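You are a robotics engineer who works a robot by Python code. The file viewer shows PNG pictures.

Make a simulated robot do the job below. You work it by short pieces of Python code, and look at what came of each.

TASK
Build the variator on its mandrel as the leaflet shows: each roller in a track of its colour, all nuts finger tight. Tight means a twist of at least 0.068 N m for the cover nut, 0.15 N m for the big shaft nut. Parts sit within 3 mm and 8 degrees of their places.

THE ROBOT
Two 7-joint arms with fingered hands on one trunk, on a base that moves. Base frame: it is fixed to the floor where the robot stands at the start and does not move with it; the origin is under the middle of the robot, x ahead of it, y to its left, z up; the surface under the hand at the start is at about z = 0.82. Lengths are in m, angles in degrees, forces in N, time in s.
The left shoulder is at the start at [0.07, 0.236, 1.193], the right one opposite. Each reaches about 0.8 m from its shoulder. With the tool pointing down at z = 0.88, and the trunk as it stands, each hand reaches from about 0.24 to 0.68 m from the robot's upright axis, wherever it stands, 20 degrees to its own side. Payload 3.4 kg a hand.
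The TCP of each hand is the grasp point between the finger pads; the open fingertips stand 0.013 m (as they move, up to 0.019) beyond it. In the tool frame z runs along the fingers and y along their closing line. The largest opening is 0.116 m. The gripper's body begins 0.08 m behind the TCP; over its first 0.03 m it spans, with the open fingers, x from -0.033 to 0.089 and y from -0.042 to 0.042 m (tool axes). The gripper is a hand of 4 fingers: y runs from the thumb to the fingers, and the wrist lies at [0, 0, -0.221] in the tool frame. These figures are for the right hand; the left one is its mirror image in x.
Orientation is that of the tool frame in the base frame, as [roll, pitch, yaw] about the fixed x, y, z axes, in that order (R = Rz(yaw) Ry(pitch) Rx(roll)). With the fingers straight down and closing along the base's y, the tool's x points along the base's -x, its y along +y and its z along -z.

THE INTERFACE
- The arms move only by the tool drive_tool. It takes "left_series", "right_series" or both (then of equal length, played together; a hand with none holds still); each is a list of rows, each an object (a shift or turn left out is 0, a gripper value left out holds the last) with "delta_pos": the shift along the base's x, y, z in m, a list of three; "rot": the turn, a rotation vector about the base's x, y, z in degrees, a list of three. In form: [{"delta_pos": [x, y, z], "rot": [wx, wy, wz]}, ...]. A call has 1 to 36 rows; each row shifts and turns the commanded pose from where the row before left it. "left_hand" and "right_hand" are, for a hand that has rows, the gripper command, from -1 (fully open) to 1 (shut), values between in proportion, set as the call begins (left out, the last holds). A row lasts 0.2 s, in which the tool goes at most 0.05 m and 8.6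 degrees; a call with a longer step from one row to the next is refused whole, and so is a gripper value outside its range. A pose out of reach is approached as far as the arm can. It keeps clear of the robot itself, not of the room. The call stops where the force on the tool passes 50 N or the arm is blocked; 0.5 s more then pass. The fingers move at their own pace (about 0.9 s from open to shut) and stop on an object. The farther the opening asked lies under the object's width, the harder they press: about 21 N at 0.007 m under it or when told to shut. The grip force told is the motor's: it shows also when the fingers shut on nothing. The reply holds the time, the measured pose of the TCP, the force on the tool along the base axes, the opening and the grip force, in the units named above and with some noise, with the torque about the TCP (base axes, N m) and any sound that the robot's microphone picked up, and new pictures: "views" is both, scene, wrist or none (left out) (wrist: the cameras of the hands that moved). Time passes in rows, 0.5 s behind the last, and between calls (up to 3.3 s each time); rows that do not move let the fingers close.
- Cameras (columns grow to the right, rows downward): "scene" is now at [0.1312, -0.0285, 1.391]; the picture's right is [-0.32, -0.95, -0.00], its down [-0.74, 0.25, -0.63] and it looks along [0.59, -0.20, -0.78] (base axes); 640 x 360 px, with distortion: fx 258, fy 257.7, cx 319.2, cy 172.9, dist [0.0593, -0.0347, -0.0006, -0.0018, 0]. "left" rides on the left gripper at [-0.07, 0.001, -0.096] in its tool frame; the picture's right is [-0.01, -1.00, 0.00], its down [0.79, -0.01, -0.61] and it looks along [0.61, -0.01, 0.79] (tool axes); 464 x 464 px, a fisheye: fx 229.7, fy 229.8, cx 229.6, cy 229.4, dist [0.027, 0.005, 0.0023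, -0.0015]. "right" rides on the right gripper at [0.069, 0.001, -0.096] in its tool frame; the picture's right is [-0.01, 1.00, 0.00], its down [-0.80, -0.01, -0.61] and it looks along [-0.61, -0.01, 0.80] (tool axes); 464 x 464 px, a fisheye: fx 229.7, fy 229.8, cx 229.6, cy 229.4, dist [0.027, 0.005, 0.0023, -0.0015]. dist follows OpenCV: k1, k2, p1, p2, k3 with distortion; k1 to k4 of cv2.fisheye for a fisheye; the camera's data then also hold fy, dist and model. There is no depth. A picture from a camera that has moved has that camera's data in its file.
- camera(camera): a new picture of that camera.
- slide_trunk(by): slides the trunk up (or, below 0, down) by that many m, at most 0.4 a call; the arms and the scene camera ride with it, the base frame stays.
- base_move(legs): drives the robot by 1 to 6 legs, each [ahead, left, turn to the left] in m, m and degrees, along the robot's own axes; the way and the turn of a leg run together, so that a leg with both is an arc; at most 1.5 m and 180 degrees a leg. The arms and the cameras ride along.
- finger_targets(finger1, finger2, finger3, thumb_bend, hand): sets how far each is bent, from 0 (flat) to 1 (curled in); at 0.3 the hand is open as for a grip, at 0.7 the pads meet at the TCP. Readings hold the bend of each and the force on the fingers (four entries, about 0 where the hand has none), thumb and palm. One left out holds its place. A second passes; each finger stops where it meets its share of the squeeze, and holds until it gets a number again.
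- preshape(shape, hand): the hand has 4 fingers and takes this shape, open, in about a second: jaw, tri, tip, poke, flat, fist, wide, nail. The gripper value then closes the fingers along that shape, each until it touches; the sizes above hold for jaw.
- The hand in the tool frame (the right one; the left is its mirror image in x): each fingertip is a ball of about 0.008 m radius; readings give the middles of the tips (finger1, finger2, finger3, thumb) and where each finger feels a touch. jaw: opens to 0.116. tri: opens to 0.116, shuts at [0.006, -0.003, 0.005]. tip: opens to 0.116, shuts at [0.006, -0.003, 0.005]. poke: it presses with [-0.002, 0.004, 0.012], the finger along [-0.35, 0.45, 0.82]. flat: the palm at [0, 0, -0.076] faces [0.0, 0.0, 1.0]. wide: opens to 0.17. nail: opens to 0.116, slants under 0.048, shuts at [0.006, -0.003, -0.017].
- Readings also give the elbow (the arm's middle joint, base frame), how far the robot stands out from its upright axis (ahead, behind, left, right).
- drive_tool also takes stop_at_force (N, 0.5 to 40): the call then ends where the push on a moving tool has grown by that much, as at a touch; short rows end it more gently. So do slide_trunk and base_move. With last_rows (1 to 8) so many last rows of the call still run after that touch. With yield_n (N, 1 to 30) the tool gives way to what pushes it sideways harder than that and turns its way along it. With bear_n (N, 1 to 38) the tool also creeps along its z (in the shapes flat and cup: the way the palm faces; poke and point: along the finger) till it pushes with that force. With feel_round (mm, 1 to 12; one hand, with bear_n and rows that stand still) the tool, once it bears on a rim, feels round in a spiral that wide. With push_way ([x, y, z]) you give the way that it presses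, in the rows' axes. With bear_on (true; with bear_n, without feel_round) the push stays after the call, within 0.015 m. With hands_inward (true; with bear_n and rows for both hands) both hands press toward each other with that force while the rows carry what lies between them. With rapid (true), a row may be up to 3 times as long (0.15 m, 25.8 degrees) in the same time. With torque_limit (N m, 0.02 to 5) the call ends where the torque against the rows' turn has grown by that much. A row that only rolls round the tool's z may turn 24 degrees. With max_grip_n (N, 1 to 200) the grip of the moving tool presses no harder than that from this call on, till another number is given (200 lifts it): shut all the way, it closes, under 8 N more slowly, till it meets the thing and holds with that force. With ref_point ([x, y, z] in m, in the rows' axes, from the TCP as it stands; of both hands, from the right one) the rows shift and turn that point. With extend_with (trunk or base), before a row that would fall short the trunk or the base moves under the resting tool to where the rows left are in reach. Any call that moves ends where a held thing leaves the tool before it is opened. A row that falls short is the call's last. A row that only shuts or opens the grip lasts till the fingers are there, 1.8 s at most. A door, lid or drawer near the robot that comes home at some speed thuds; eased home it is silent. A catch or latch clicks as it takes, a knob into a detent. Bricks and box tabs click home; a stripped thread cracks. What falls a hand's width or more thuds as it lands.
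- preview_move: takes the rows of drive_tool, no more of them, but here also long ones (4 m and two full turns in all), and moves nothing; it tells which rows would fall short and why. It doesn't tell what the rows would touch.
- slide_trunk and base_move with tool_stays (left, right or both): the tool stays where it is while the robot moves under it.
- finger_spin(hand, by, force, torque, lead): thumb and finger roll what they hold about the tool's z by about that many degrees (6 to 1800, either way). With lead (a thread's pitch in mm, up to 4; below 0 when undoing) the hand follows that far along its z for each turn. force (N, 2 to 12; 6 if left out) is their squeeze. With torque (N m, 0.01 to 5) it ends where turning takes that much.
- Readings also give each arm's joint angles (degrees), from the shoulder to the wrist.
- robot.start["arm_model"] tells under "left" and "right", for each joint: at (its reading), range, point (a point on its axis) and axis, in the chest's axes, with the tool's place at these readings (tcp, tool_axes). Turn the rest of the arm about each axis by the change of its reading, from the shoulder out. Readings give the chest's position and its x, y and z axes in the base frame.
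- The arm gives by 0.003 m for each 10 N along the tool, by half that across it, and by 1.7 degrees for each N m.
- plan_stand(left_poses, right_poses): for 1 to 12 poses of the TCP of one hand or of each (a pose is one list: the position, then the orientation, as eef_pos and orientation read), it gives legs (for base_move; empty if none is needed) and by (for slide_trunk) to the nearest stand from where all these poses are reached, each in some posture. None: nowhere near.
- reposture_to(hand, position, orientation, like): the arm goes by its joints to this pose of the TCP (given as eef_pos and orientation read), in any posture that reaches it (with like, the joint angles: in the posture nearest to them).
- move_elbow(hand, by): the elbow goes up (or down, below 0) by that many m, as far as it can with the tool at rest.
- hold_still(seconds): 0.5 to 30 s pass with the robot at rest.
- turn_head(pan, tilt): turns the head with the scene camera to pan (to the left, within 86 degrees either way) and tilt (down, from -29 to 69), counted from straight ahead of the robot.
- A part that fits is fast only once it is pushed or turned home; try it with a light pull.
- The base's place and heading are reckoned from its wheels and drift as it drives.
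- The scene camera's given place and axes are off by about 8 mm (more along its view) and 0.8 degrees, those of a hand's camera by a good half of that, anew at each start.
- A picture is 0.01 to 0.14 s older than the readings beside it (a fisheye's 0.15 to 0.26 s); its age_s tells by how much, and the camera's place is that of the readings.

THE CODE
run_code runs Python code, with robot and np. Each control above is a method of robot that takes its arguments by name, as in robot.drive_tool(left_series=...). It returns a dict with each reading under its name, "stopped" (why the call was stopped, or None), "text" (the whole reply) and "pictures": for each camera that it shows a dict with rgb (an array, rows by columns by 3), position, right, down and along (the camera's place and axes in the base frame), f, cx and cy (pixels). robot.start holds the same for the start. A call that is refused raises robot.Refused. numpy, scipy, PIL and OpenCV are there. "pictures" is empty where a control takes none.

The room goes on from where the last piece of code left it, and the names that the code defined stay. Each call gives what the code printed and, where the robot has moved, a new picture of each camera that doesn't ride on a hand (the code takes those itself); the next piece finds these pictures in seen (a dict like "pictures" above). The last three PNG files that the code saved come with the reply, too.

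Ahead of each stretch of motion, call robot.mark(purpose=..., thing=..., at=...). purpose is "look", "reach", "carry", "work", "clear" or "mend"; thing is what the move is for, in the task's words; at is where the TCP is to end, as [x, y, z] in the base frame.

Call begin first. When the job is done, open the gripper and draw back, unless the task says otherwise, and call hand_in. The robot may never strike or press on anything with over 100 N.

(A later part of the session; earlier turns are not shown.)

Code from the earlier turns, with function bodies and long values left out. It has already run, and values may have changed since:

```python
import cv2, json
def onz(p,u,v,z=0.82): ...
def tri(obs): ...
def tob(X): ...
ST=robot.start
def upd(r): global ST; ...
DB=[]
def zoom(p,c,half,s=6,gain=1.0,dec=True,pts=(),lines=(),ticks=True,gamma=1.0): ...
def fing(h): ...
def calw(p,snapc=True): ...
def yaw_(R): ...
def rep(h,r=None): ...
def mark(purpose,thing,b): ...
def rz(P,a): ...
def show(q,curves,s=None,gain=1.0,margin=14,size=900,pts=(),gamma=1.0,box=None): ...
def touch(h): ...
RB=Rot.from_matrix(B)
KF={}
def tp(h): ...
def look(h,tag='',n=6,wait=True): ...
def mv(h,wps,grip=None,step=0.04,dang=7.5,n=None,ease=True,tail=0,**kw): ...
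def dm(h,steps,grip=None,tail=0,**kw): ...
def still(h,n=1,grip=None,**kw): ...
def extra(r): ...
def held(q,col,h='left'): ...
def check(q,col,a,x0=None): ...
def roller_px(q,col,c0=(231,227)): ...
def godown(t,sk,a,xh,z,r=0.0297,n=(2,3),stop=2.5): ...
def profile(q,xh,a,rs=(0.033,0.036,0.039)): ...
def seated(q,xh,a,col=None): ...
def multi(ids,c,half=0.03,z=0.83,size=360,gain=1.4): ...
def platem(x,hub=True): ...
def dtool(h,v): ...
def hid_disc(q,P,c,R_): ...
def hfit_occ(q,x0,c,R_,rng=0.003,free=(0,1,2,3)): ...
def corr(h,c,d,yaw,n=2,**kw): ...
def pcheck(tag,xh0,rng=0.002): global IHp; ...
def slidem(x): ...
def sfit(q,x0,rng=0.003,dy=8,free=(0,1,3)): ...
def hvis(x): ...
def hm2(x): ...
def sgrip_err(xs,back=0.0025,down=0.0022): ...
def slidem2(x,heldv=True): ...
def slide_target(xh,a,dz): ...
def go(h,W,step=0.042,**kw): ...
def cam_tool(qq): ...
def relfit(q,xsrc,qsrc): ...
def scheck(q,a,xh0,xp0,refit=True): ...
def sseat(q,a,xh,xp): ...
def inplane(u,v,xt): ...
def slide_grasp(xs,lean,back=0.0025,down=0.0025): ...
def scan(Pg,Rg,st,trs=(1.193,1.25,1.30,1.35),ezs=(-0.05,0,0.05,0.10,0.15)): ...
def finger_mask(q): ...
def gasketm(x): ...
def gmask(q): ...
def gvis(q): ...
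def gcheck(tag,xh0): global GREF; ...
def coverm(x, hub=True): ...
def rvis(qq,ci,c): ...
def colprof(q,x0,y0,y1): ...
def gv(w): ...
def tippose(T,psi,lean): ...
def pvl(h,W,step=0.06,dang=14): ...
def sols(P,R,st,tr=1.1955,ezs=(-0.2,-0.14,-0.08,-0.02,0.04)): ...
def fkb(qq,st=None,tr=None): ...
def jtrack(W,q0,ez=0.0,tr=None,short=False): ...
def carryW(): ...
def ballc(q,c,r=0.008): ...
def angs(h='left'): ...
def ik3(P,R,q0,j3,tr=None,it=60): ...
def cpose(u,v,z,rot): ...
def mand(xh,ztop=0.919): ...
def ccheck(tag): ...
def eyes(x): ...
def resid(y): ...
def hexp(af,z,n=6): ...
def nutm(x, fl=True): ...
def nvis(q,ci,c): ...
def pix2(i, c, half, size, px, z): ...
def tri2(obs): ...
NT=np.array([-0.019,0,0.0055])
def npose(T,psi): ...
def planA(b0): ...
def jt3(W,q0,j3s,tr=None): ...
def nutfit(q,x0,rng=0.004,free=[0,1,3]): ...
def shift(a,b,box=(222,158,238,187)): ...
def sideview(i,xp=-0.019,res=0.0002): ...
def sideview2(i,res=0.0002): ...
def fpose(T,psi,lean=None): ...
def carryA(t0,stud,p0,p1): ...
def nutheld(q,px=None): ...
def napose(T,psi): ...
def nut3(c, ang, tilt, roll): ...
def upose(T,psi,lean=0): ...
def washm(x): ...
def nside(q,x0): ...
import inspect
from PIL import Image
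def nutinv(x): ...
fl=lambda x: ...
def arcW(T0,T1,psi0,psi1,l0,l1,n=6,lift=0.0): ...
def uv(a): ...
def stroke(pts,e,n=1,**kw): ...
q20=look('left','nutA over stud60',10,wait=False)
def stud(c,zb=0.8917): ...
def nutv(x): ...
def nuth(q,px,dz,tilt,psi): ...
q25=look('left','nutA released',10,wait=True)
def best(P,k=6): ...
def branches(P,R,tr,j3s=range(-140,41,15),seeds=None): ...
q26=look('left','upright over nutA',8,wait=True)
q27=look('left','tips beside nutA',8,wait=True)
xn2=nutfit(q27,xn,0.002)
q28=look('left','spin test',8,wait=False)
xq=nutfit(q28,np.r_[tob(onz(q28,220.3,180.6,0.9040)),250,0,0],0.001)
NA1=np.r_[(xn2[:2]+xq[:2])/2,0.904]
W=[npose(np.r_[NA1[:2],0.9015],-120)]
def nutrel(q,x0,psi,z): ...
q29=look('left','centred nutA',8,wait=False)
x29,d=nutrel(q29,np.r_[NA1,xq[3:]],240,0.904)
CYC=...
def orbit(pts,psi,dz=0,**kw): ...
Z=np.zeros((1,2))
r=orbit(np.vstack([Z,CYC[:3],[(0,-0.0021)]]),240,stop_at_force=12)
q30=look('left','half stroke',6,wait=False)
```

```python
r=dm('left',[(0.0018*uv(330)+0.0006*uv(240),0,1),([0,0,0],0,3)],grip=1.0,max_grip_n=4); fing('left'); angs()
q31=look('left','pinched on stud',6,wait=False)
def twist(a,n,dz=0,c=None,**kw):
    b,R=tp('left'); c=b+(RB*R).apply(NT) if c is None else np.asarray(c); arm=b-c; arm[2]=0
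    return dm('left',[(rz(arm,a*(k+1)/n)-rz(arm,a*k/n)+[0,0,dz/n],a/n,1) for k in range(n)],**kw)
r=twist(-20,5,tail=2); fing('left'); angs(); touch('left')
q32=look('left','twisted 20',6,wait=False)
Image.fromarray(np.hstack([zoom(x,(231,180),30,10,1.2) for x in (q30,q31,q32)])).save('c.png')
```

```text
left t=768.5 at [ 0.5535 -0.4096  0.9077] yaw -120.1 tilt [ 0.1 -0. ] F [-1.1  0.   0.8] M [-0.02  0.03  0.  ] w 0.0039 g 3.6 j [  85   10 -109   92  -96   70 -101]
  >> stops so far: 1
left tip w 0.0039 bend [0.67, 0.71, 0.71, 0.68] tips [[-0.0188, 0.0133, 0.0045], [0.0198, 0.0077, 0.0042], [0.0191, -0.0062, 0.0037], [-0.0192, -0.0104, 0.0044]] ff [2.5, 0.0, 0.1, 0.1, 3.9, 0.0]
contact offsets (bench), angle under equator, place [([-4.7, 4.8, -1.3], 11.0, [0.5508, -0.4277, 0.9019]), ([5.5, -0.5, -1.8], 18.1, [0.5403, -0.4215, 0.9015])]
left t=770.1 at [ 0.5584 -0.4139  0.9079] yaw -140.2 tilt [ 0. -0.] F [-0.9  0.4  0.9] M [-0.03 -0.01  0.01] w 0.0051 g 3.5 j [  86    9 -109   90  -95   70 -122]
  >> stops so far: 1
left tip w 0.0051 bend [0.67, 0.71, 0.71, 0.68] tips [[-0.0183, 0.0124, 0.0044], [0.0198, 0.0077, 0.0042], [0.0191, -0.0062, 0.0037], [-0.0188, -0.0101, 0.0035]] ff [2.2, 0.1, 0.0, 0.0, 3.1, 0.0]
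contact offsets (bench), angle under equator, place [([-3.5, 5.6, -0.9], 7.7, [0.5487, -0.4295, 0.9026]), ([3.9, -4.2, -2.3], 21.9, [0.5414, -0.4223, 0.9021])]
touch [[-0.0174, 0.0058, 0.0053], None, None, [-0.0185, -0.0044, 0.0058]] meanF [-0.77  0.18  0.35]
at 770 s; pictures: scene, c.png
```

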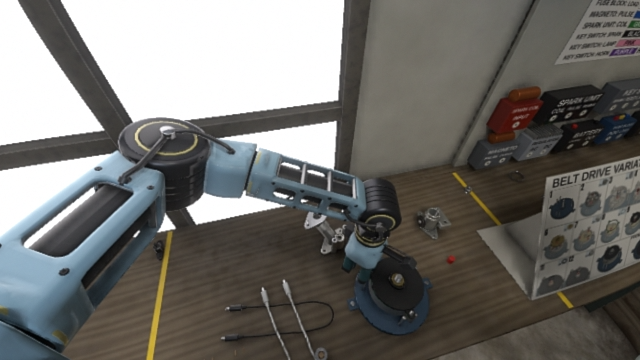

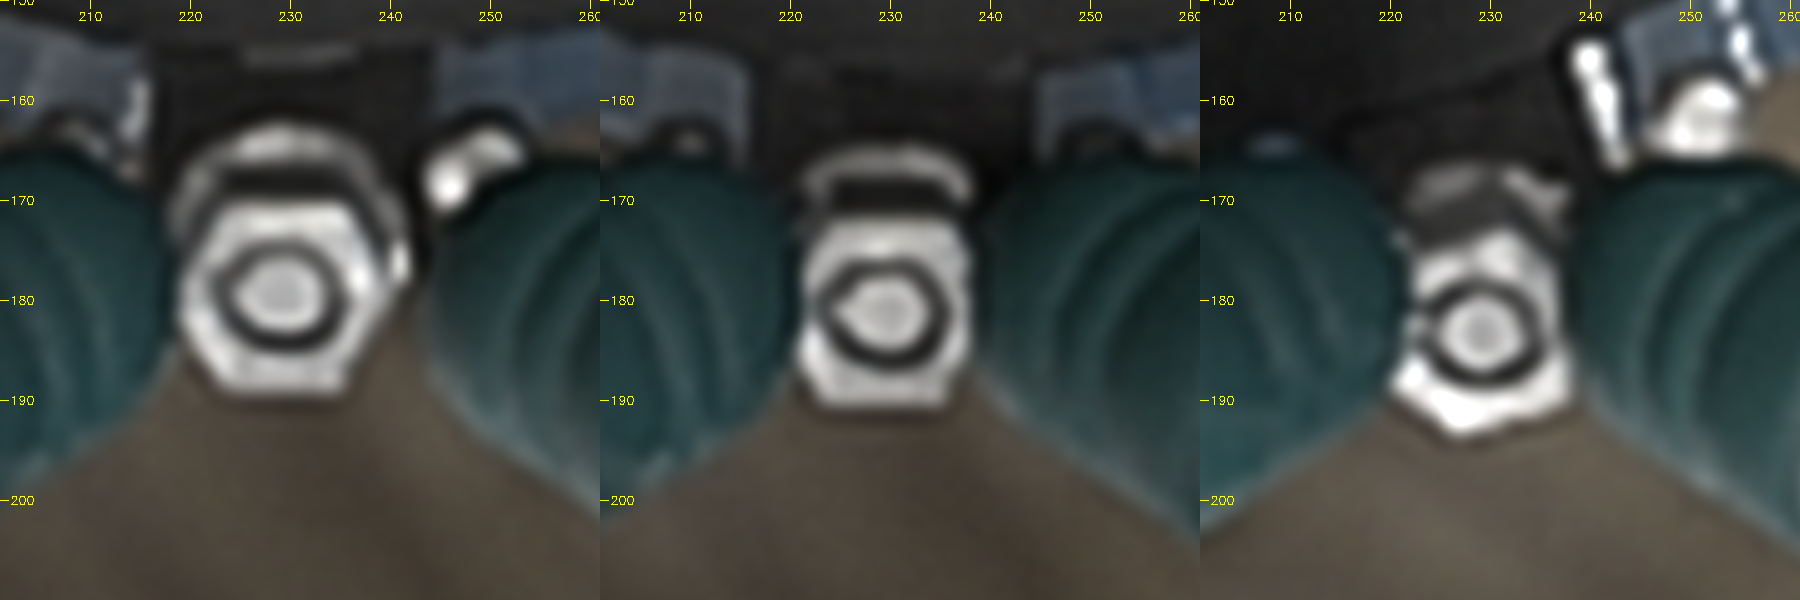

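```python
def nutc(q,px,z=0.904):
    c=tob(onz(q,*px,z)); b,R=tp('left'); Np=b+(RB*R).apply(NT); print('nut',c,'NT',Np,'nut-NT',np.round((c-Np)*1e3,1)); return c
c=nutc(q32,(229.2,183.2))
r=still('left',1,grip=gv(0.0135),max_grip_n=200)
r=mv('left',[npose(np.r_[c[:2],0.9018],-97)],step=0.01,dang=8.3)
r=still('left',4,grip=1.0,max_grip_n=8); fing('left')
q33=look('left','pinched 8N',6,wait=False)
r=twist(-45,6,tail=2); fing('left'); angs(); touch('left')
q34=look('left','twisted 45',6,wait=False)
Image.fromarray(np.hstack([zoom(x,(231,180),30,10,1.2) for x in (q32,q33,q34)])).save('c.png')
```

```text
nut [ 0.546  -0.4258  0.904 ] NT [ 0.5436 -0.4261  0.9022] nut-NT [2.4 0.3 1.8]
left t=771.3 at [ 0.5582 -0.4139  0.9077] yaw -140.1 tilt [0.1 0.1] F [ 0.  -0.9 -0.3] M [ 0.   -0.01 -0.01] w 0.0140 g 0.1 j [  86    9 -109   90  -95   70 -122]
  >> stops so far: 1
left t=773.4 at [ 0.5483 -0.4069  0.9073] yaw -97.0 tilt [ 0. -0.] F [ 0.  -0.5 -0.8] M [ 0.01 -0.01 -0.01] w 0.0145 g 0.1 j [  84   10 -108   93  -97   71  -78]
  >> stops so far: 1
left t=775.1 at [ 0.5483 -0.4069  0.9073] yaw -97.0 tilt [ 0. -0.] F [-0.2  0.6 -0.6] M [0.02 0.04 0.03] w 0.0057 g 7.9 j [  84   10 -108   93  -97   71  -78]
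  >> stops so far: 1
left tip w 0.0057 bend [0.69, 0.71, 0.71, 0.67] tips [[-0.0188, 0.0107, 0.0043], [0.0184, 0.0058, 0.0034], [0.0195, -0.005, 0.004], [-0.0193, -0.011, 0.0041]] ff [6.5, 0.0, 0.0, 0.0, 6.6, 0.1]
left t=776.9 at [ 0.5615 -0.4142  0.9068] yaw -142.1 tilt [0.1 0.1] F [-1.   1.1  0.5] M [ 0.03 -0.04 -0.02] w 0.0032 g 7.8 j [  85   10 -109   90  -95   70 -125]
  >> stops so far: 1
left tip w 0.0032 bend [0.69, 0.71, 0.71, 0.68] tips [[-0.0191, 0.0104, 0.0044], [0.0184, 0.0058, 0.0034], [0.0195, -0.005, 0.004], [-0.0187, -0.0107, 0.0052]] ff [6.4, 0.0, 0.0, 0.0, 8.2, 0.0]
contact offsets (bench), angle under equator, place [([-4.2, 5.1, -0.1], 0.8, [0.5486, -0.4291, 0.9023]), ([4.4, -3.4, -0.1], 1.1, [0.5446, -0.4206, 0.9015])]
touch [[-0.0193, 0.0038, 0.0045], None, None, [-0.0173, -0.0053, 0.0053]] meanF [-0.98  1.4   0.14]
at 777 s; pictures: scene, c.png
```

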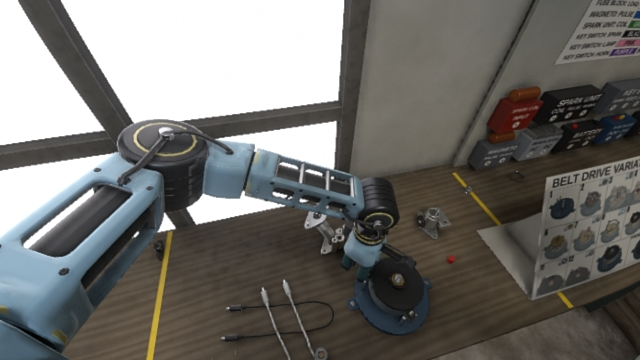

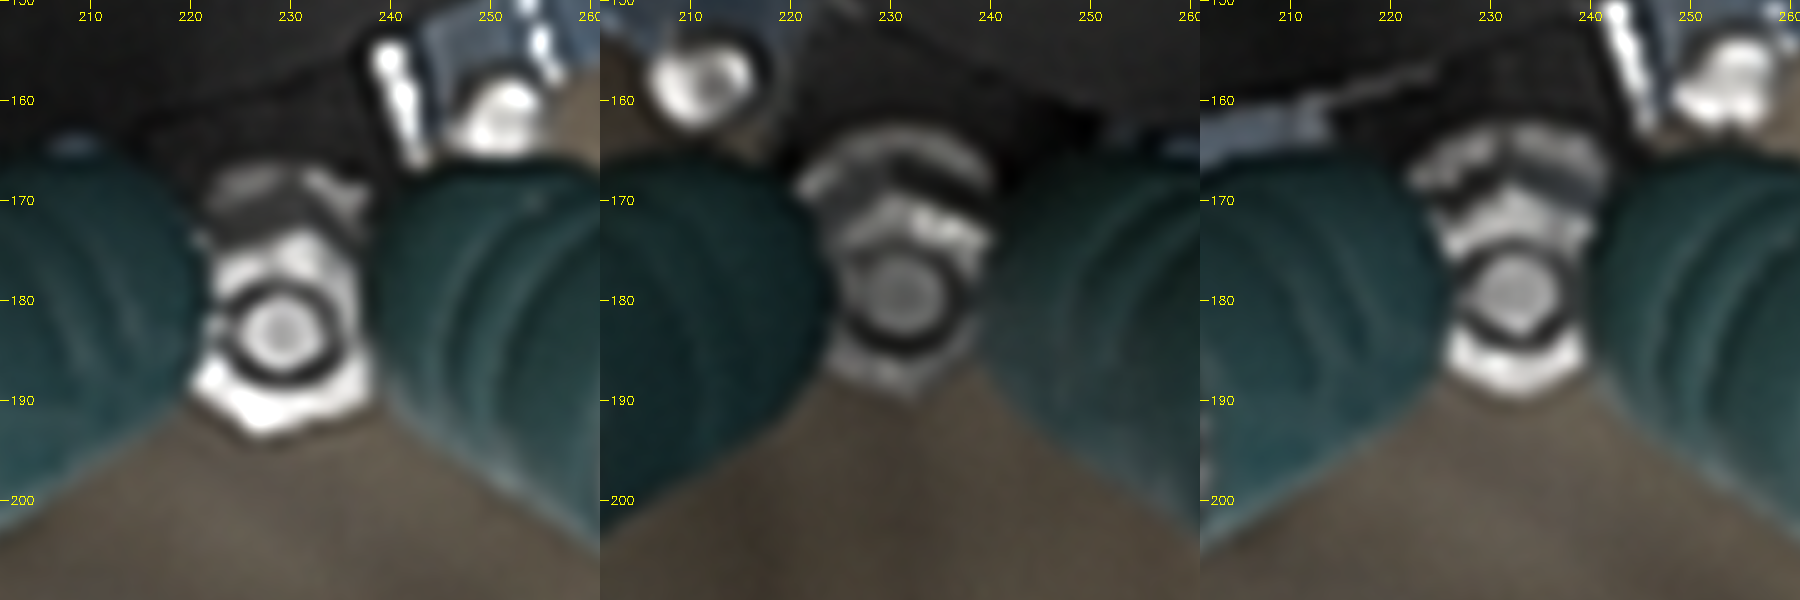

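```python
def nstroke(psi0,half=26,dz=0,grip=8,c=None,quiet=True,nrow=4,pt=None,wopen=0.0135):
    """open, swing back to psi0+half, pinch, turn clockwise to psi0-half about the point between the near tips"""
    pt=NT if pt is None else pt
    b,R=tp('left'); a=(psi0+half-yaw_(R)+180)%360-180; Np=b+(RB*R).apply(pt); arm=b-Np; arm[2]=0; sh=np.zeros(3) if c is None else np.r_[(np.asarray(c)-Np)[:2],0]; sh[2]=dz
    n=max(1,int(np.ceil(abs(a)/18)))
    r=dm('left',[([0,0,0],0,1)]+[(rz(arm,a*(k+1)/n)-rz(arm,a*k/n)+sh/n,a/n,1) for k in range(n)],grip=gv(wopen),max_grip_n=200,rapid=True)
    if r['stopped']: return r
    arm=rz(arm,a); a=-2*half; n=nrow
    r=dm('left',[([0,0,0],0,1)]+[(rz(arm,a*(k+1)/n)-rz(arm,a*k/n),a/n,1) for k in range(n)],grip=1.0,max_grip_n=grip,rapid=True); print('   ff',ST['left_finger forces'][0],ST['left_finger forces'][4],'tips',ST['left_fingertips'][0],ST['left_fingertips'][3])
    return r
QS=[q34]
for k in range(3):
    r=nstroke(-120,26 if k else 27); QS.append(look('left','stroke',4,wait=False))
    if r['stopped']: break
Image.fromarray(np.hstack([zoom(x,(231,178),24,10,1.2) for x in QS])).save('c.png')
```

```text
left t=779.0 at [ 0.5474 -0.4073  0.9074] yaw -93.0 tilt [ 0.1 -0.3] F [-0.1  0.3 -0.2] M [-0.01 -0.02  0.  ] w 0.0155 g 0.0 j [  84   10 -109   93  -97   70  -73]
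  >> stops so far: 1
left t=780.9 at [ 0.5624 -0.4159  0.9074] yaw -147.0 tilt [-0.2 -0.2] F [-0.9  0.4  0. ] M [ 0.    0.02 -0.01] w 0.0046 g 3.2 j [  85    9 -109   89  -95   70 -130]
  >> stops so far: 1
   ff 5.3 6.3 tips [-0.0195, 0.0079, 0.0044] [-0.0186, -0.0115, 0.0045]
left t=783.0 at [ 0.5476 -0.4066  0.9063] yaw -94.0 tilt [0.1 0.1] F [-0.4  0.5 -0.5] M [-0.    0.01 -0.01] w 0.0152 g 0.0 j [  84   10 -108   93  -98   71  -74]
  >> stops so far: 1
left t=785.1 at [ 0.562  -0.4149  0.9063] yaw -146.0 tilt [0.1 0. ] F [ 0.9 -0.1  3.6] M [0.02 0.14 0.  ] w 0.0020 g 4.7 j [  85    9 -109   89  -95   70 -130]
  >> stops so far: 1
   ff 2.8 4.0 tips [-0.0194, 0.0039, 0.0015] [-0.0186, -0.0079, 0.0029]
left t=788.7 at [ 0.5468 -0.4065  0.908 ] yaw -94.0 tilt [ 0.1 -0.3] F [-0.2  0.6  0.9] M [ 0.03 -0.02  0.02] w 0.0126 g 0.0 j [  84   11 -108   93  -98   72  -74]
  >> stops so far: 1
left t=790.6 at [ 0.5612 -0.4148  0.908 ] yaw -146.0 tilt [-0.2 -0.3] F [-0.5  1.   0.7] M [-0.02 -0.01 -0.01] w 0.0037 g 7.8 j [  84    9 -108   89  -95   70 -130]
  >> stops so far: 1
   ff 7.0 8.1 tips [-0.0193, 0.01, 0.0057] [-0.0187, -0.0108, 0.004]
at 791 s; pictures: scene, c.png
```

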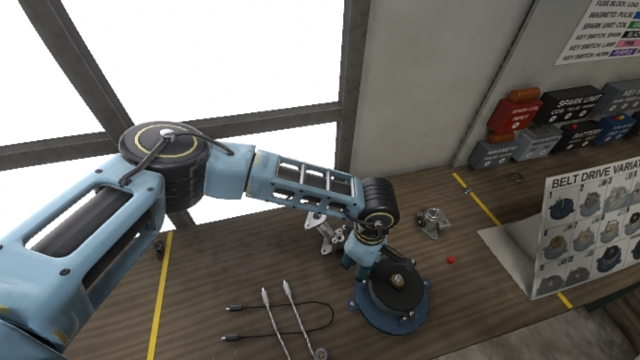

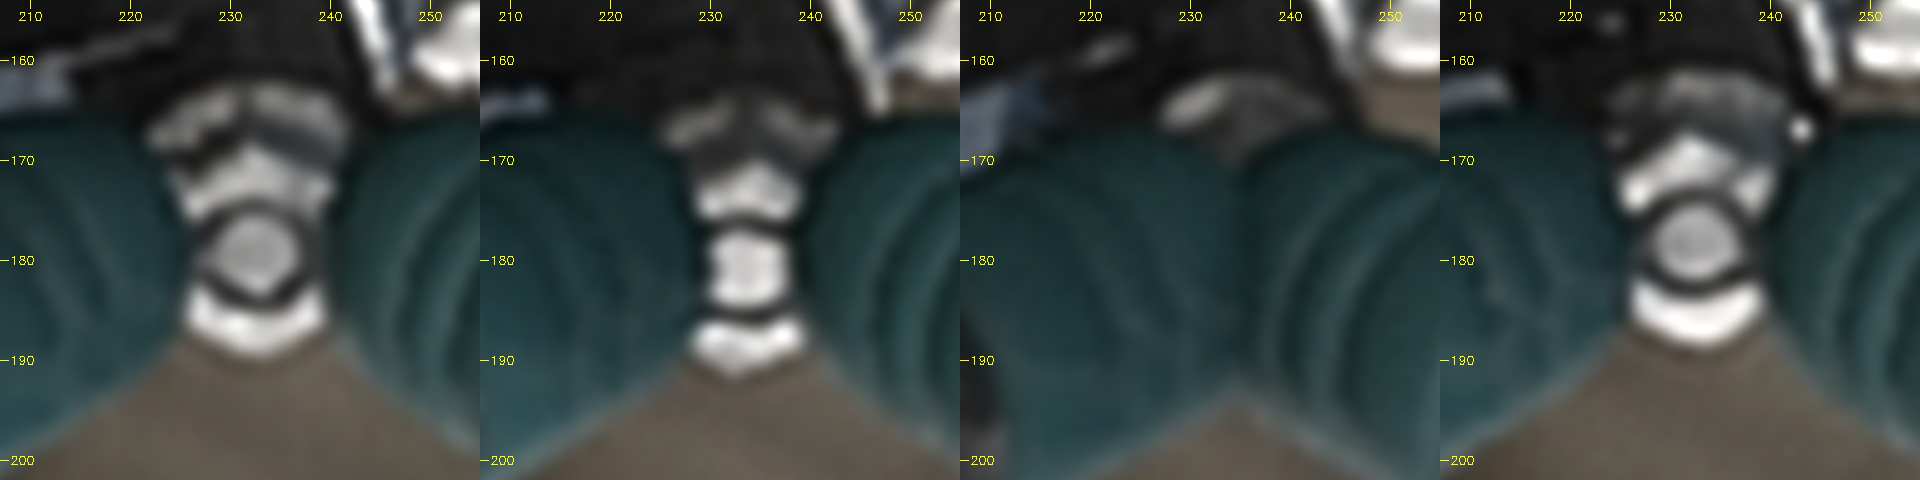

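```python
obs=[(q25,232.0,237.0),(q20,230.4,262.4),(q26,232.8,161.1),(q27,230.6,179.2),(q29,232.8,180.9),(q30,229.1,179.3),(q33,231.3,179.5),(q34,232.7,179.3)]
X,res=tri(obs); print(tob(X),np.round(res,1))
for o in ([obs[0],obs[3]],[obs[1],obs[2]],[obs[0],obs[4]],[obs[1],obs[5]]): print(tob(tri(o)[0]))
s4=look('scene','nutA',6,wait=False)
Image.fromarray(np.hstack([zoom(q25,(231,244),20,20,1.0,dec=True,gamma=0.7),zoom(q20,(231,272),20,20,1.0,dec=True,gamma=0.7)])).save('c.png')
```

```text
[ 0.5452 -0.4246  0.9017] [[-0.4  0.9]
 [ 0.  -0.8]
 [-1.7  0.3]
 [-1.   0.2]
 [-1.8 -0.8]
 [-1.6  0.7]
 [ 3.3  1. ]
 [ 3.1 -1.1]]
[ 0.5447 -0.4247  0.9021]
[ 0.5448 -0.4243  0.9006]
[ 0.5447 -0.4243  0.9025]
[ 0.5449 -0.4244  0.9005]
at 791 s; pictures: c.png
```

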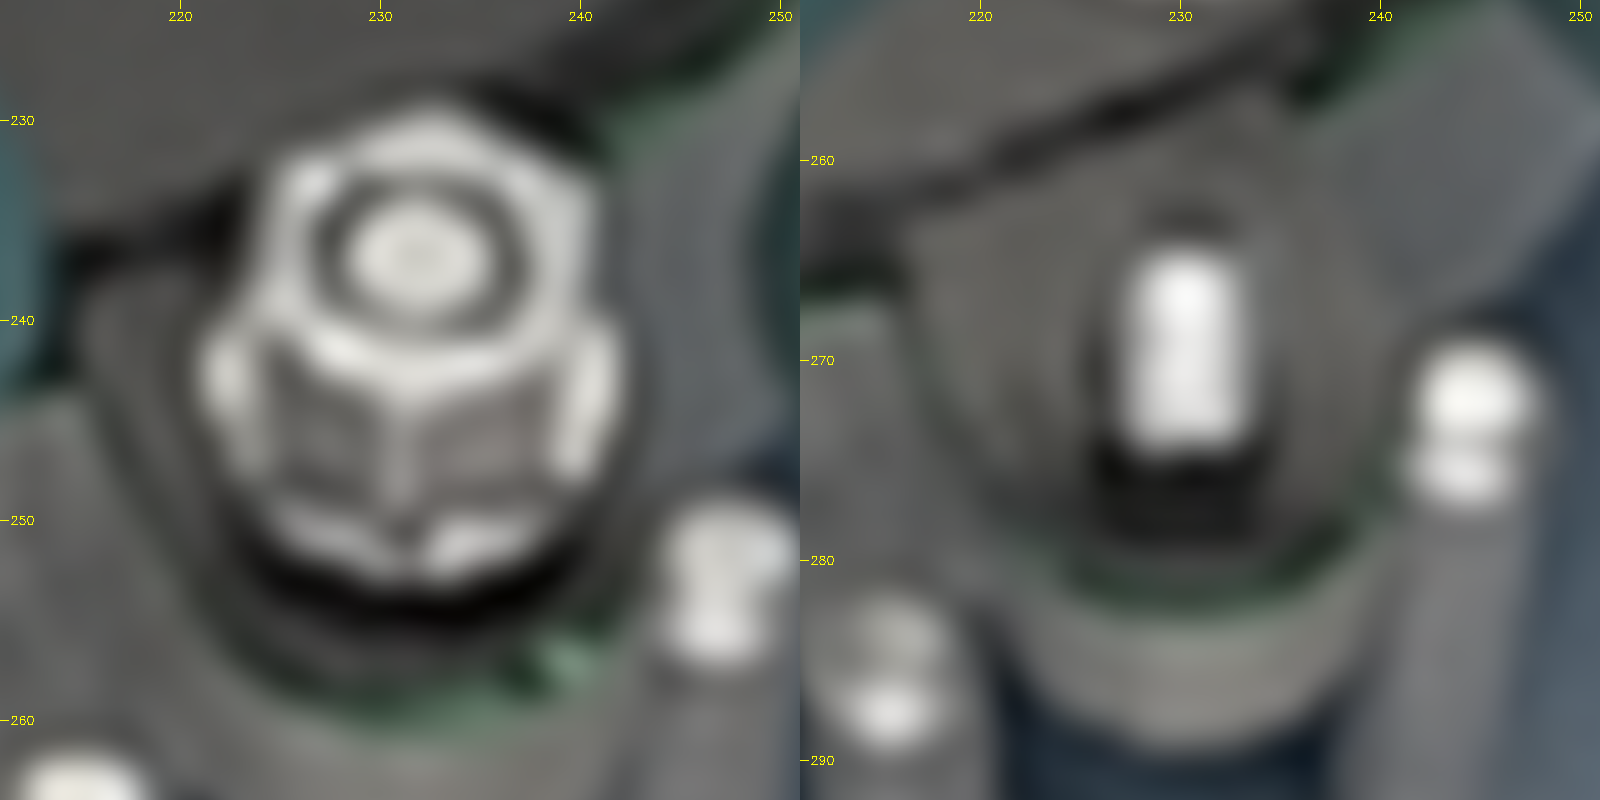

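```python
def disc(q,px0,r0=3.6,rng=5):
    """middle of the bright stud end with its dark ring"""
    A=q['rgbf'].mean(2).astype(np.float32); best=None; a=np.linspace(0,2*np.pi,24,endpoint=False); ca,sa=np.cos(a),np.sin(a)
    def S(x,y,r): return cv2.remap(A,(x+r*ca).astype(np.float32)[None],(y+0.92*r*sa).astype(np.float32)[None],cv2.INTER_LINEAR)[0]
    for step,R_ in ((0.5,rng),(0.1,0.5)):
        for x in px0[0]+np.arange(-R_,R_+1e-6,step):
            for y in px0[1]+np.arange(-R_,R_+1e-6,step):
                v=np.mean(S(x,y,2.4))-np.mean(S(x,y,5.2))-0.5*np.std(S(x,y,2.4))
                if best is None or v>best[0]: best=(v,x,y)
        px0=best[1:]
    return np.array(px0),best[0]
def nstroke(psi0,half=25,c=None,grip=8,nrow=5,pt=None,wopen=0.0125,dz=0,**kw):
    pt=NT if pt is None else pt
    b,R=tp('left'); a=(psi0+half-yaw_(R)+180)%360-180; Np=b+(RB*R).apply(pt); arm=b-Np; arm[2]=0; sh=np.zeros(3) if c is None else np.asarray(c)-Np
    n=max(1,int(np.ceil(abs(a)/18)))
    r=dm('left',[([0,0,0],0,1)]+[(rz(arm,a*(k+1)/n)-rz(arm,a*k/n)+sh/n,a/n,1) for k in range(n)],grip=gv(wopen),max_grip_n=200,rapid=True)
    if r['stopped']: return r
    global QO
    QO=look('left','open',3,wait=False)
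    arm=rz(arm,a); a=-2*half; n=nrow
    r=dm('left',[([0,0,0],0,2)]+[(rz(arm,a*(k+1)/n)-rz(arm,a*k/n)+[0,0,dz/n],a/n,1) for k in range(n)],grip=1.0,max_grip_n=grip,rapid=True,**kw); T=ST['left_fingertips']
    print('   ff',ST['left_finger forces'][0],ST['left_finger forces'][4],'half gap %.1f'%((T[0][1]-T[3][1])*500),'tips',T[0],T[3]); return r
KF.clear(); q=look('left','ref',4,wait=False); px,v=disc(q,(232,179)); c=tob(onz(q,*px,0.902)); print(px,v,c)
r=nstroke(-120,24,np.r_[c[:2],0.8993]); q35=look('left','stroke deep',4,wait=False); print(disc(q35,(232,181)),disc(QO,(232,181))); angs()
Image.fromarray(np.hstack([zoom(x,(231,180),24,12,1.2) for x in (q,QO,q35)])).save('c.png')
```

```text
[232.7 178.4] 55.722046 [ 0.5461 -0.4267  0.902 ]
left t=792.7 at [ 0.5481 -0.4077  0.9047] yaw -96.0 tilt [ 0.1 -0.3] F [-0.4  0.2 -1.2] M [0.01 0.   0.03] w 0.0119 g 0.0 j [  83   11 -107   93  -99   72  -76]
  >> stops so far: 1
left t=795.0 at [ 0.5612 -0.4139  0.9044] yaw -143.8 tilt [-0.2 -0.1] F [ 0.1 -0.2  1.1] M [-0.02  0.03 -0.01] w 0.0024 g 3.5 j [  84    9 -108   89  -96   71 -127]
  >> stops so far: 1
   ff 5.2 5.0 half gap 11.3 tips [-0.019, 0.0109, 0.005] [-0.0186, -0.0117, 0.0047]
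(array([231.6, 181.4]), np.float32(79.37941)) (array([231. , 180.6]), np.float32(22.263014))
contact offsets (bench), angle under equator, place [([-3.5, 4.8, -0.5], 4.7, [0.5489, -0.4293, 0.8984]), ([3.7, -5.0, -0.3], 2.9, [0.543, -0.4206, 0.8989])]
at 795 s; pictures: scene, c.png
```

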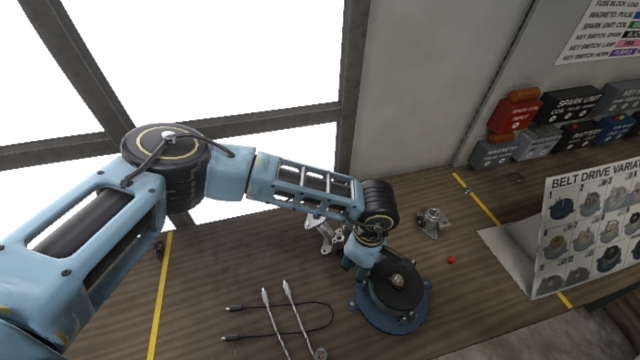

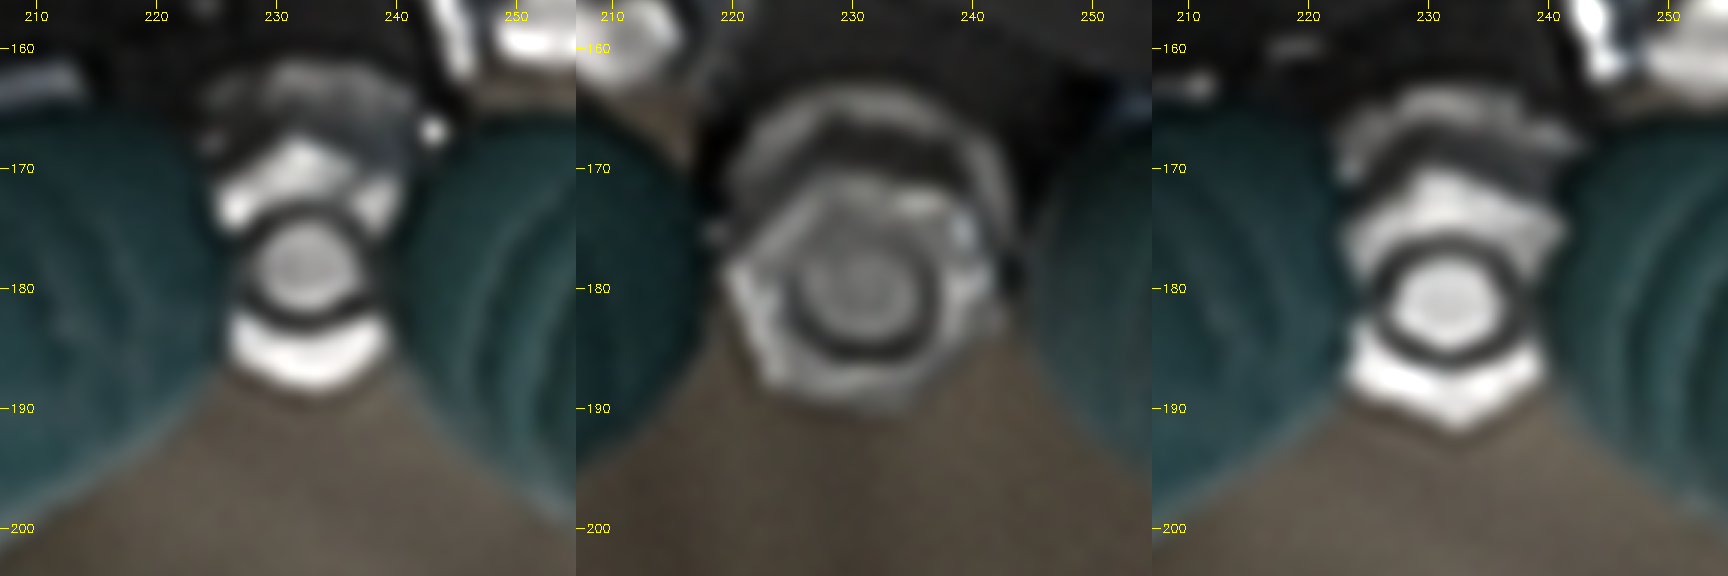

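```python
import io,contextlib
QS=[q35]; zb=0.8993
for k in range(6):
    px,v=disc(QS[-1],(232,181),rng=3); c=tob(onz(QS[-1],*px,0.902)); zb-=0.00015
    with contextlib.redirect_stdout(io.StringIO()) as f: r=nstroke(-120,26,np.r_[c[:2],zb])
    L=f.getvalue().strip().split('\n'); print(k,px,L[-3][:125]); print(L[-1])
    QS.append(look('left','stroke',4,wait=False)); T=ST['left_fingertips']
    if r['stopped'] or T[0][1]-T[3][1]<0.0195: break
Image.fromarray(np.vstack([np.hstack([zoom(x,(231,180),22,10,1.2) for x in (QS+[QS[-1]]*8)[i:i+4]]) for i in (0,4)])).save('c.png')
```

```text
0 [231.6 181.4] left t=799.4 at [ 0.5617 -0.4149  0.9052] yaw -146.1 tilt [ 0.1 -0.1] F [-0.9  1.5  0.8] M [ 0.02 -0.   -0.04] w 0.0050 g 8.8
   ff 5.7 6.5 half gap 11.2 tips [-0.0195, 0.0103, 0.0038] [-0.0193, -0.0121, 0.0036]
1 [233.3 181.9] left t=803.8 at [ 0.5621 -0.4143  0.9039] yaw -146.1 tilt [ 0.3 -0. ] F [ 1.   1.3 -0.2] M [ 0.03 -0.02 -0.02] w 0.0035 g 7.3
   ff 8.2 8.3 half gap 10.1 tips [-0.0194, 0.0097, 0.0042] [-0.0189, -0.0106, 0.0053]
2 [232.6 181.4] left t=808.6 at [ 0.5644 -0.4146  0.9104] yaw -146.4 tilt [-0.1 -0.3] F [ 1.4 -0.7  4.1] M [ 0.03  0.1  -0.02] w 0.0042 g 8.4
   ff 0.0 0.1 half gap 5.9 tips [-0.0198, 0.0028, 0.0018] [-0.0194, -0.009, 0.003]
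at 809 s; pictures: scene, c.png
```

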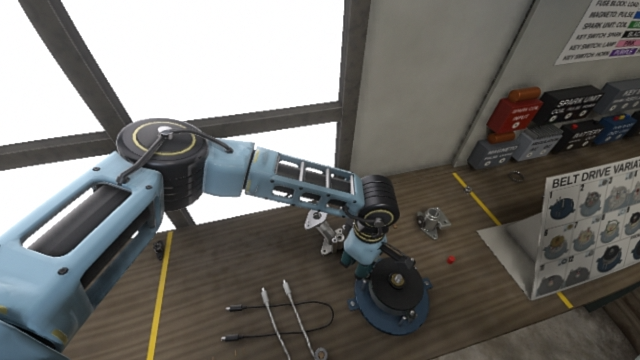

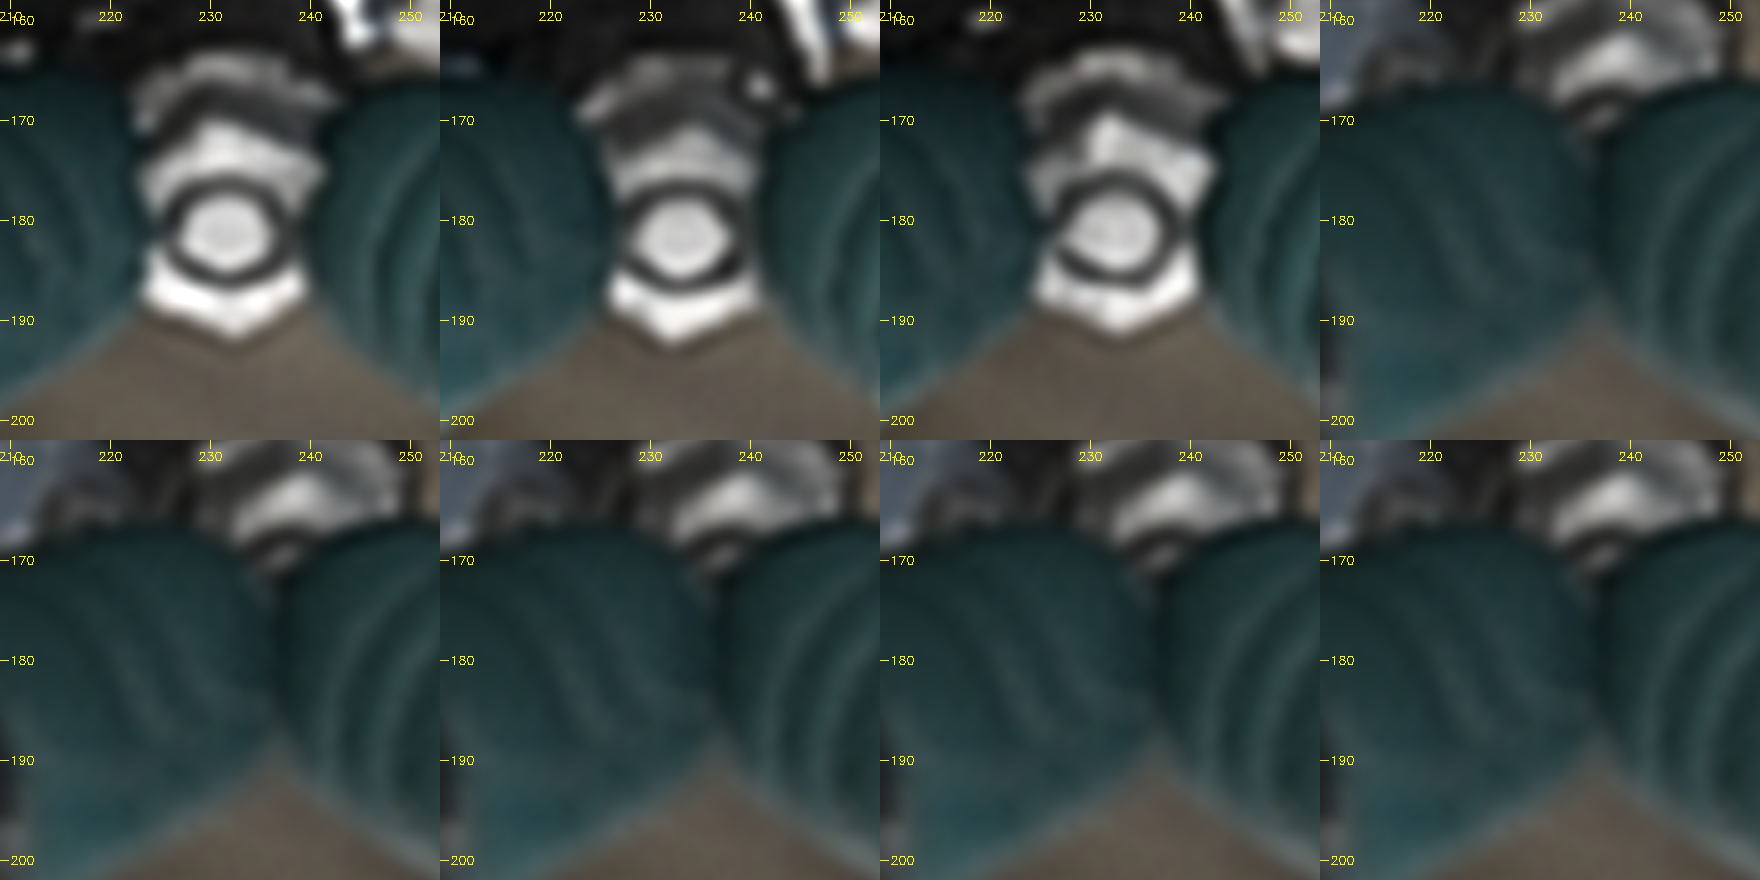

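```python
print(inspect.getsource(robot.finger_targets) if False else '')
r=dm('left',[([0,0,0],0,1)],grip=gv(0.0135),max_grip_n=200); KF.clear()
q36=look('left','after rise',6,wait=False); rep('left'); px,v=disc(q36,(234,178),rng=7); c=tob(onz(q36,*px,0.902)); print(px,v,c)
Image.fromarray(zoom(q36,(231,178),24,16,1.2)).save('c.png')
```

```text
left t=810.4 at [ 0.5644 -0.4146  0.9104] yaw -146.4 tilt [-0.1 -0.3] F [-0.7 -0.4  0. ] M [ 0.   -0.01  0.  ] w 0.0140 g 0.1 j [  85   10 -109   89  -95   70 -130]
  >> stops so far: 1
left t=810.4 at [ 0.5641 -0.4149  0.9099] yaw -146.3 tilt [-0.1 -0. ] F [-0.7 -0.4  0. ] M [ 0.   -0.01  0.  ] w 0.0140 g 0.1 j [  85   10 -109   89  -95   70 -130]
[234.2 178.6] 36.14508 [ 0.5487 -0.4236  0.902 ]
at 810 s; pictures: scene, c.png
```

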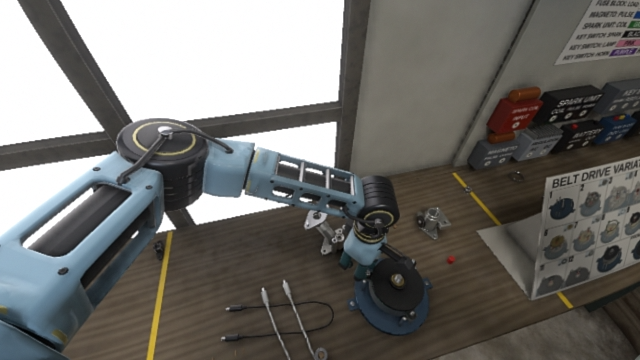

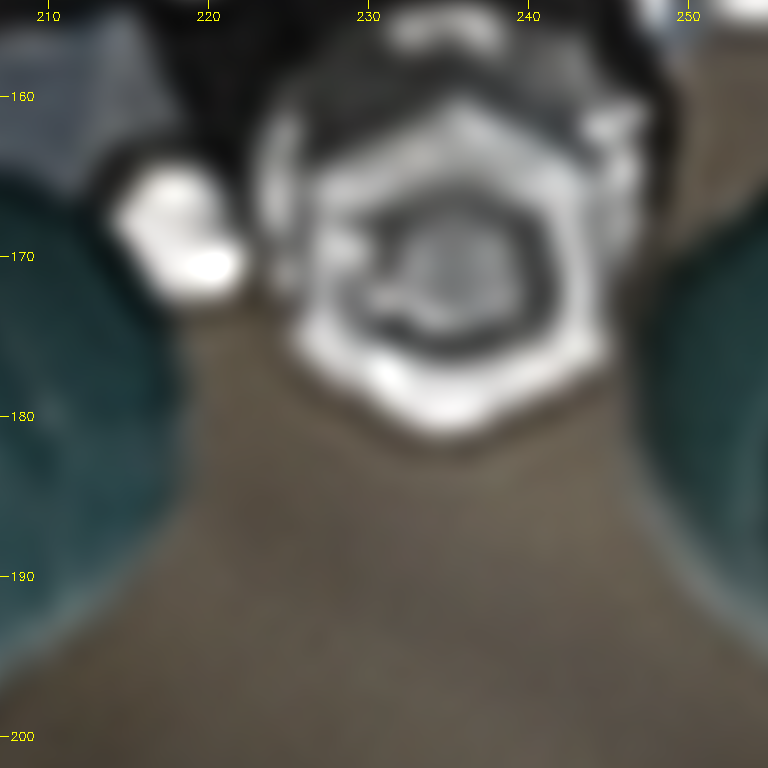

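```python
print(f.getvalue())
for p in DB[-12:]:
    s_=p['st']
    if p['cam']=='left': print(p['id'],p['tag'],s_['t'],s_['left_eef_pos'],np.round(tob(p['position']),4),np.round(p['sd']*1e3,1),s_['left_contact_force'],s_['left_finger forces'],s_['left_gripper_force'],s_['chest position'])
print(DB[-3]['st']['text'] if 'text' in DB[-3]['st'] else '')
Image.fromarray(np.hstack([zoom(calw(DB[i]),(231,178),24,10,1.4) for i in range(len(DB)-6,len(DB)-2)])).save('c.png')
```

```text
left t=805.9 at [ 0.5474 -0.4058  0.9043] yaw -94.0 tilt [-0.1 -0.1] F [-1.8 -0.4 -0.7] M [ 0.    0.   -0.02] w 0.0120 g 0.0 j [  84   10 -108   93  -97   71  -74]
  >> stops so far: 1
left t=808.6 at [ 0.5644 -0.4146  0.9104] yaw -146.4 tilt [-0.1 -0.3] F [ 1.4 -0.7  4.1] M [ 0.03  0.1  -0.02] w 0.0042 g 8.4 j [  85   10 -109   89  -95   70 -130] STOP: stopped in row 7 (left hand): the held thing left the tool; the commanded pose is now the measured one
  >> stops so far: 1
   ff 0.0 0.1 half gap 5.9 tips [-0.0198, 0.0028, 0.0018] [-0.0194, -0.009, 0.003]

317 stroke 790.6 [0.4426, -0.5339, 0.9067] [ 0.5064 -0.445   1.004 ] [0. 0. 0.] [-0.2, 1.1, 0.7] [7.0, 0.0, 0.1, 0.0, 8.1, 0.0] 7.8 [0.1342, -0.2585, 1.2684]
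319 ref 790.6 [0.4426, -0.5339, 0.9067] [ 0.5065 -0.4453  1.0039] [0. 0. 0.] [-0.2, 1.1, 0.7] [7.0, 0.0, 0.1, 0.0, 8.1, 0.0] 7.8 [0.1342, -0.2585, 1.2684]
320 open 792.7 [0.4317, -0.5194, 0.9043] [ 0.5442 -0.4639  1.0006] [0. 0. 0.] [-0.3, 0.3, -1.2] [0.1, 0.0, 0.1, 0.1, 0.0, 0.0] 0.0 [0.1343, -0.2588, 1.2684]
321 stroke deep 795.0 [0.4426, -0.5306, 0.9032] [ 0.5073 -0.4459  0.9998] [0. 0. 0.] [0.0, -0.2, 1.1] [5.2, 0.1, 0.0, 0.0, 5.0, 0.0] 3.5 [0.1342, -0.2588, 1.2684]
322 open 797.1 [0.4304, -0.52, 0.9054] [ 0.5456 -0.4647  1.0011] [0. 0. 0.] [1.1, 0.0, 0.5] [0.0, 0.0, 0.0, 0.1, 0.0, 0.0] 0.1 [0.1331, -0.2583, 1.2695]
323 stroke 799.4 [0.4435, -0.5326, 0.9046] [ 0.5062 -0.4446  1.0007] [0. 0. 0.] [-0.5, 1.7, 0.8] [5.7, 0.0, 0.0, 0.1, 6.5, 0.1] 8.8 [0.1329, -0.2583, 1.2695]
324 open 801.5 [0.431, -0.5198, 0.9029] [ 0.5457 -0.4645  0.9996] [0. 0. 0.] [0.2, -0.2, 0.0] [0.0, 0.1, 0.1, 0.1, 0.1, 0.0] 0.1 [0.1331, -0.2584, 1.2695]
325 stroke 803.8 [0.4425, -0.5306, 0.9031] [ 0.5064 -0.4438  1.0001] [0. 0. 0.] [1.3, 1.0, -0.2] [8.2, 0.0, 0.0, 0.1, 8.3, 0.0] 7.3 [0.1334, -0.2584, 1.2695]
326 open 805.9 [0.4308, -0.5199, 0.9046] [ 0.5462 -0.4637  1.0013] [0. 0. 0.] [-1.8, 0.1, -0.7] [0.0, 0.1, 0.0, 0.1, 0.4, 0.1] 0.0 [0.1335, -0.2601, 1.2675]
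327 stroke 808.6 [0.4457, -0.5323, 0.9097] [ 0.5086 -0.443   1.0067] [0.  0.  0.1] [1.2, -1.0, 4.1] [0.0, 0.1, 0.0, 0.0, 0.1, 0.0] 8.4 [0.1335, -0.2597, 1.2674]
328 after rise 810.4 [0.4453, -0.532, 0.9094] [ 0.5084 -0.4437  1.006 ] [0. 0. 0.] [-0.8, -0.2, 0.0] [0.0, 0.0, 0.0, 0.1, 0.1, 0.0] 0.1 [0.1336, -0.2602, 1.2674]
t: 805.9
left_eef_pos: [0.4308, -0.5199, 0.9046]
left_orientation: [-179.8, 0.1, 73.1]
left_contact_force: [-1.8, 0.1, -0.7]
left_moment: [0.0, 0.0, -0.02]
left_width: 0.012
left_gripper_force: 0.0
left_shape: tip
left_bend: [0.65, 0.66, 0.66, 0.66]
left_finger forces: [0.0, 0.1, 0.0, 0.1, 0.4, 0.1]
left_fingertips: [[-0.0185, 0.014, 0.0047], [0.0186, 0.0138, 0.0048], [0.0189, -0.014, 0.0052], [-0.0191, -0.0142, 0.0048]]
left_touch: [-, -, -, [-0.0168, -0.007, 0.0056]]
left_joint angles: [83.9, 10.5, -108.4, 93.1, -97.4, 70.9, -74.3]
left_elbow: [0.5626, -0.2598, 1.2331]
right_eef_pos: [0.1263, -0.7057, 1.1298]
right_orientation: [-179.7, 0.1, -172.1]
right_contact_force: [0.6, -0.2, 0.7]
right_moment: [0.0, -0.02, 0.0]
right_width: 0.0099
right_gripper_force: 0.1
right_shape: fingers
right_bend: [0.85, 0.0, 0.12, 0.56]
right_finger forces: [0.1, 0.0, 0.0, 0.0, 0.0, 0.0]
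right_fingertips: [[0.019, -0.013, -0.0147], [-0.0191, 0.0915, -0.0105], [-0.0187, -0.0825, -0.0039], [0.0183, -0.0283, 0.0043]]
right_joint angles: [-45.1, 72.6, 70.8, 141.4, -78.8, 114.5, 82.7]
right_elbow: [-0.1519, -0.6784, 1.2231]
left joints allow a turn about the tool's z of: [90.0, -250.0]
trunk travel left (down, up): [-0.774, 0.166]
robot x, y, heading: [0.1304, -0.2565, -38.1]
stands out: [0.457, 0.263, 0.32, 0.575]
chest position: [0.1335, -0.2601, 1.2675]
chest axes: [[0.7888, -0.6146, -0.0019], [0.6146, 0.7888, 0.0015], [0.0006, -0.0023, 1.0]]
head pan, tilt: [10.1, 45.0]
stops so far: 1
at 810 s; pictures: c.png
```

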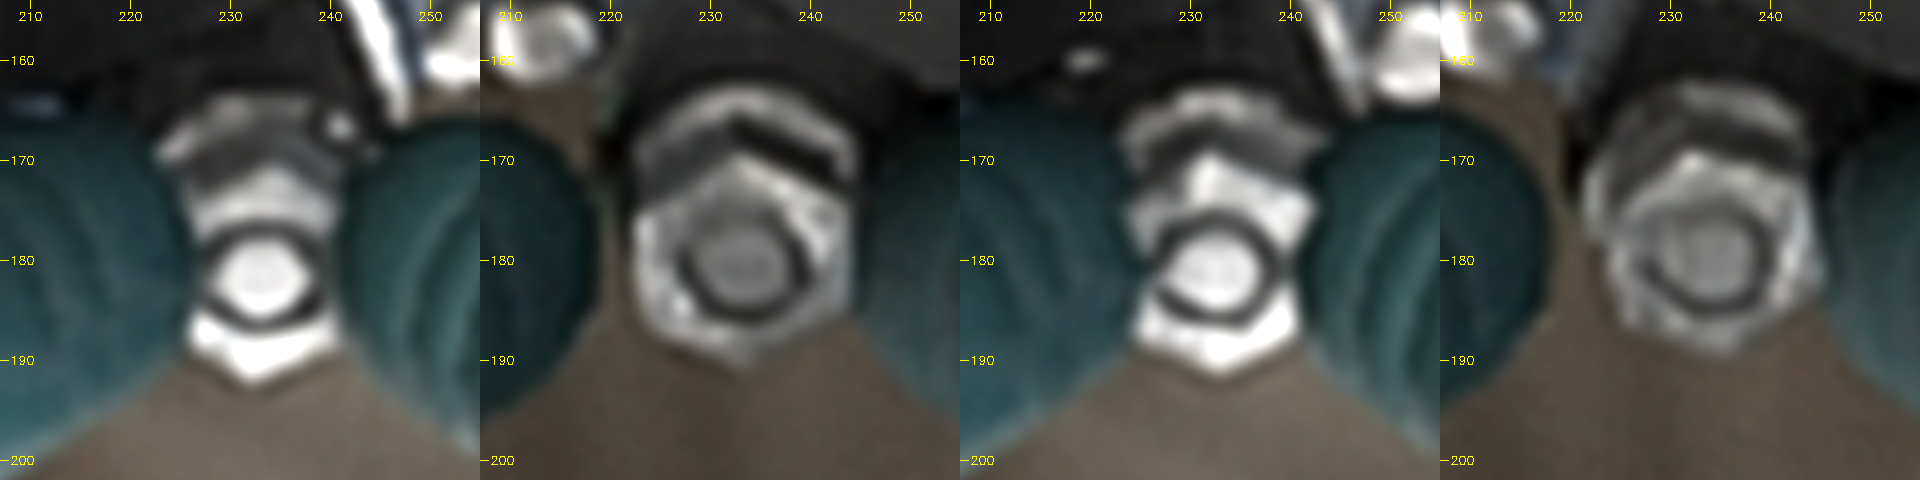

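```python
px=np.array([235.3,171.2]); c=tob(onz(q36,*px,0.902)); print(c)
mark('work','cover nut',npose(np.r_[c[:2],0.899],-120)[0])
def backto(psi,c,pt=None,grip=None,**kw):
    pt=NT if pt is None else pt
    b,R=tp('left'); a=(psi-yaw_(R)+180)%360-180; Np=b+(RB*R).apply(pt); arm=b-Np; arm[2]=0; sh=np.zeros(3) if c is None else np.asarray(c)-Np; n=max(1,int(np.ceil(abs(a)/18)))
    return dm('left',([([0,0,0],0,1)] if grip is not None else [])+[(rz(arm,a*(k+1)/n)-rz(arm,a*k/n)+sh/n,a/n,1) for k in range(n)],grip=grip,rapid=True,**kw)
def ft(**k):
    r=upd(robot.finger_targets(hand='left',**k)); T=ST['left_fingertips']; print('   ft t=%.1f'%r['t'],'ff',ST['left_finger forces'],'tips',T,r['stopped'] or ''); extra(r); return r
r=backto(-95,np.r_[c[:2],0.8988])
qa=look('left','open',3,wait=False)
r=ft(finger1=0.8,thumb_bend=0.8); qb=look('left','ft closed',3,wait=False)
r=twist(-26,4); fing('left'); qc=look('left','half',3,wait=False)
Image.fromarray(np.hstack([zoom(x,(231,180),24,12,1.3) for x in (qa,qb,qc)])).save('c.png')
```

```text
[ 0.5449 -0.4255  0.902 ]
left t=811.6 at [ 0.5466 -0.4066  0.9043] yaw -95.0 tilt [-0.  -0.1] F [-0.2  1.1 -1. ] M [0.01 0.01 0.  ] w 0.0139 g 0.0 j [  84   10 -108   93  -98   71  -75]
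  >> stops so far: 1
   ft t=812.5 ff [9.9, 0.0, 0.0, 0.1, 15.8, 0.0] tips [[-0.0192, 0.0142, 0.0048], [0.0188, 0.0148, 0.0053], [0.0194, -0.0155, 0.0043], [-0.0186, -0.0066, 0.0017]] 
  >> stops so far: 1
left t=814.0 at [ 0.5551 -0.4091  0.9046] yaw -121.0 tilt [-0.  0.] F [-4.1  4.7  0.8] M [-0.06 -0.05 -0.11] w 0.0054 g 13.3 j [  84   10 -109   91  -97   71 -102]
  >> stops so far: 1
left fingers w 0.0054 bend [0.66, 0.65, 0.65, 0.69] tips [[-0.0192, 0.0142, 0.0048], [0.0188, 0.0148, 0.0053], [0.0194, -0.0155, 0.0043], [-0.0186, -0.0066, 0.0017]] ff [10.3, 0.0, 0.1, 0.1, 16.8, 0.0]
at 814 s; pictures: scene, c.png
```

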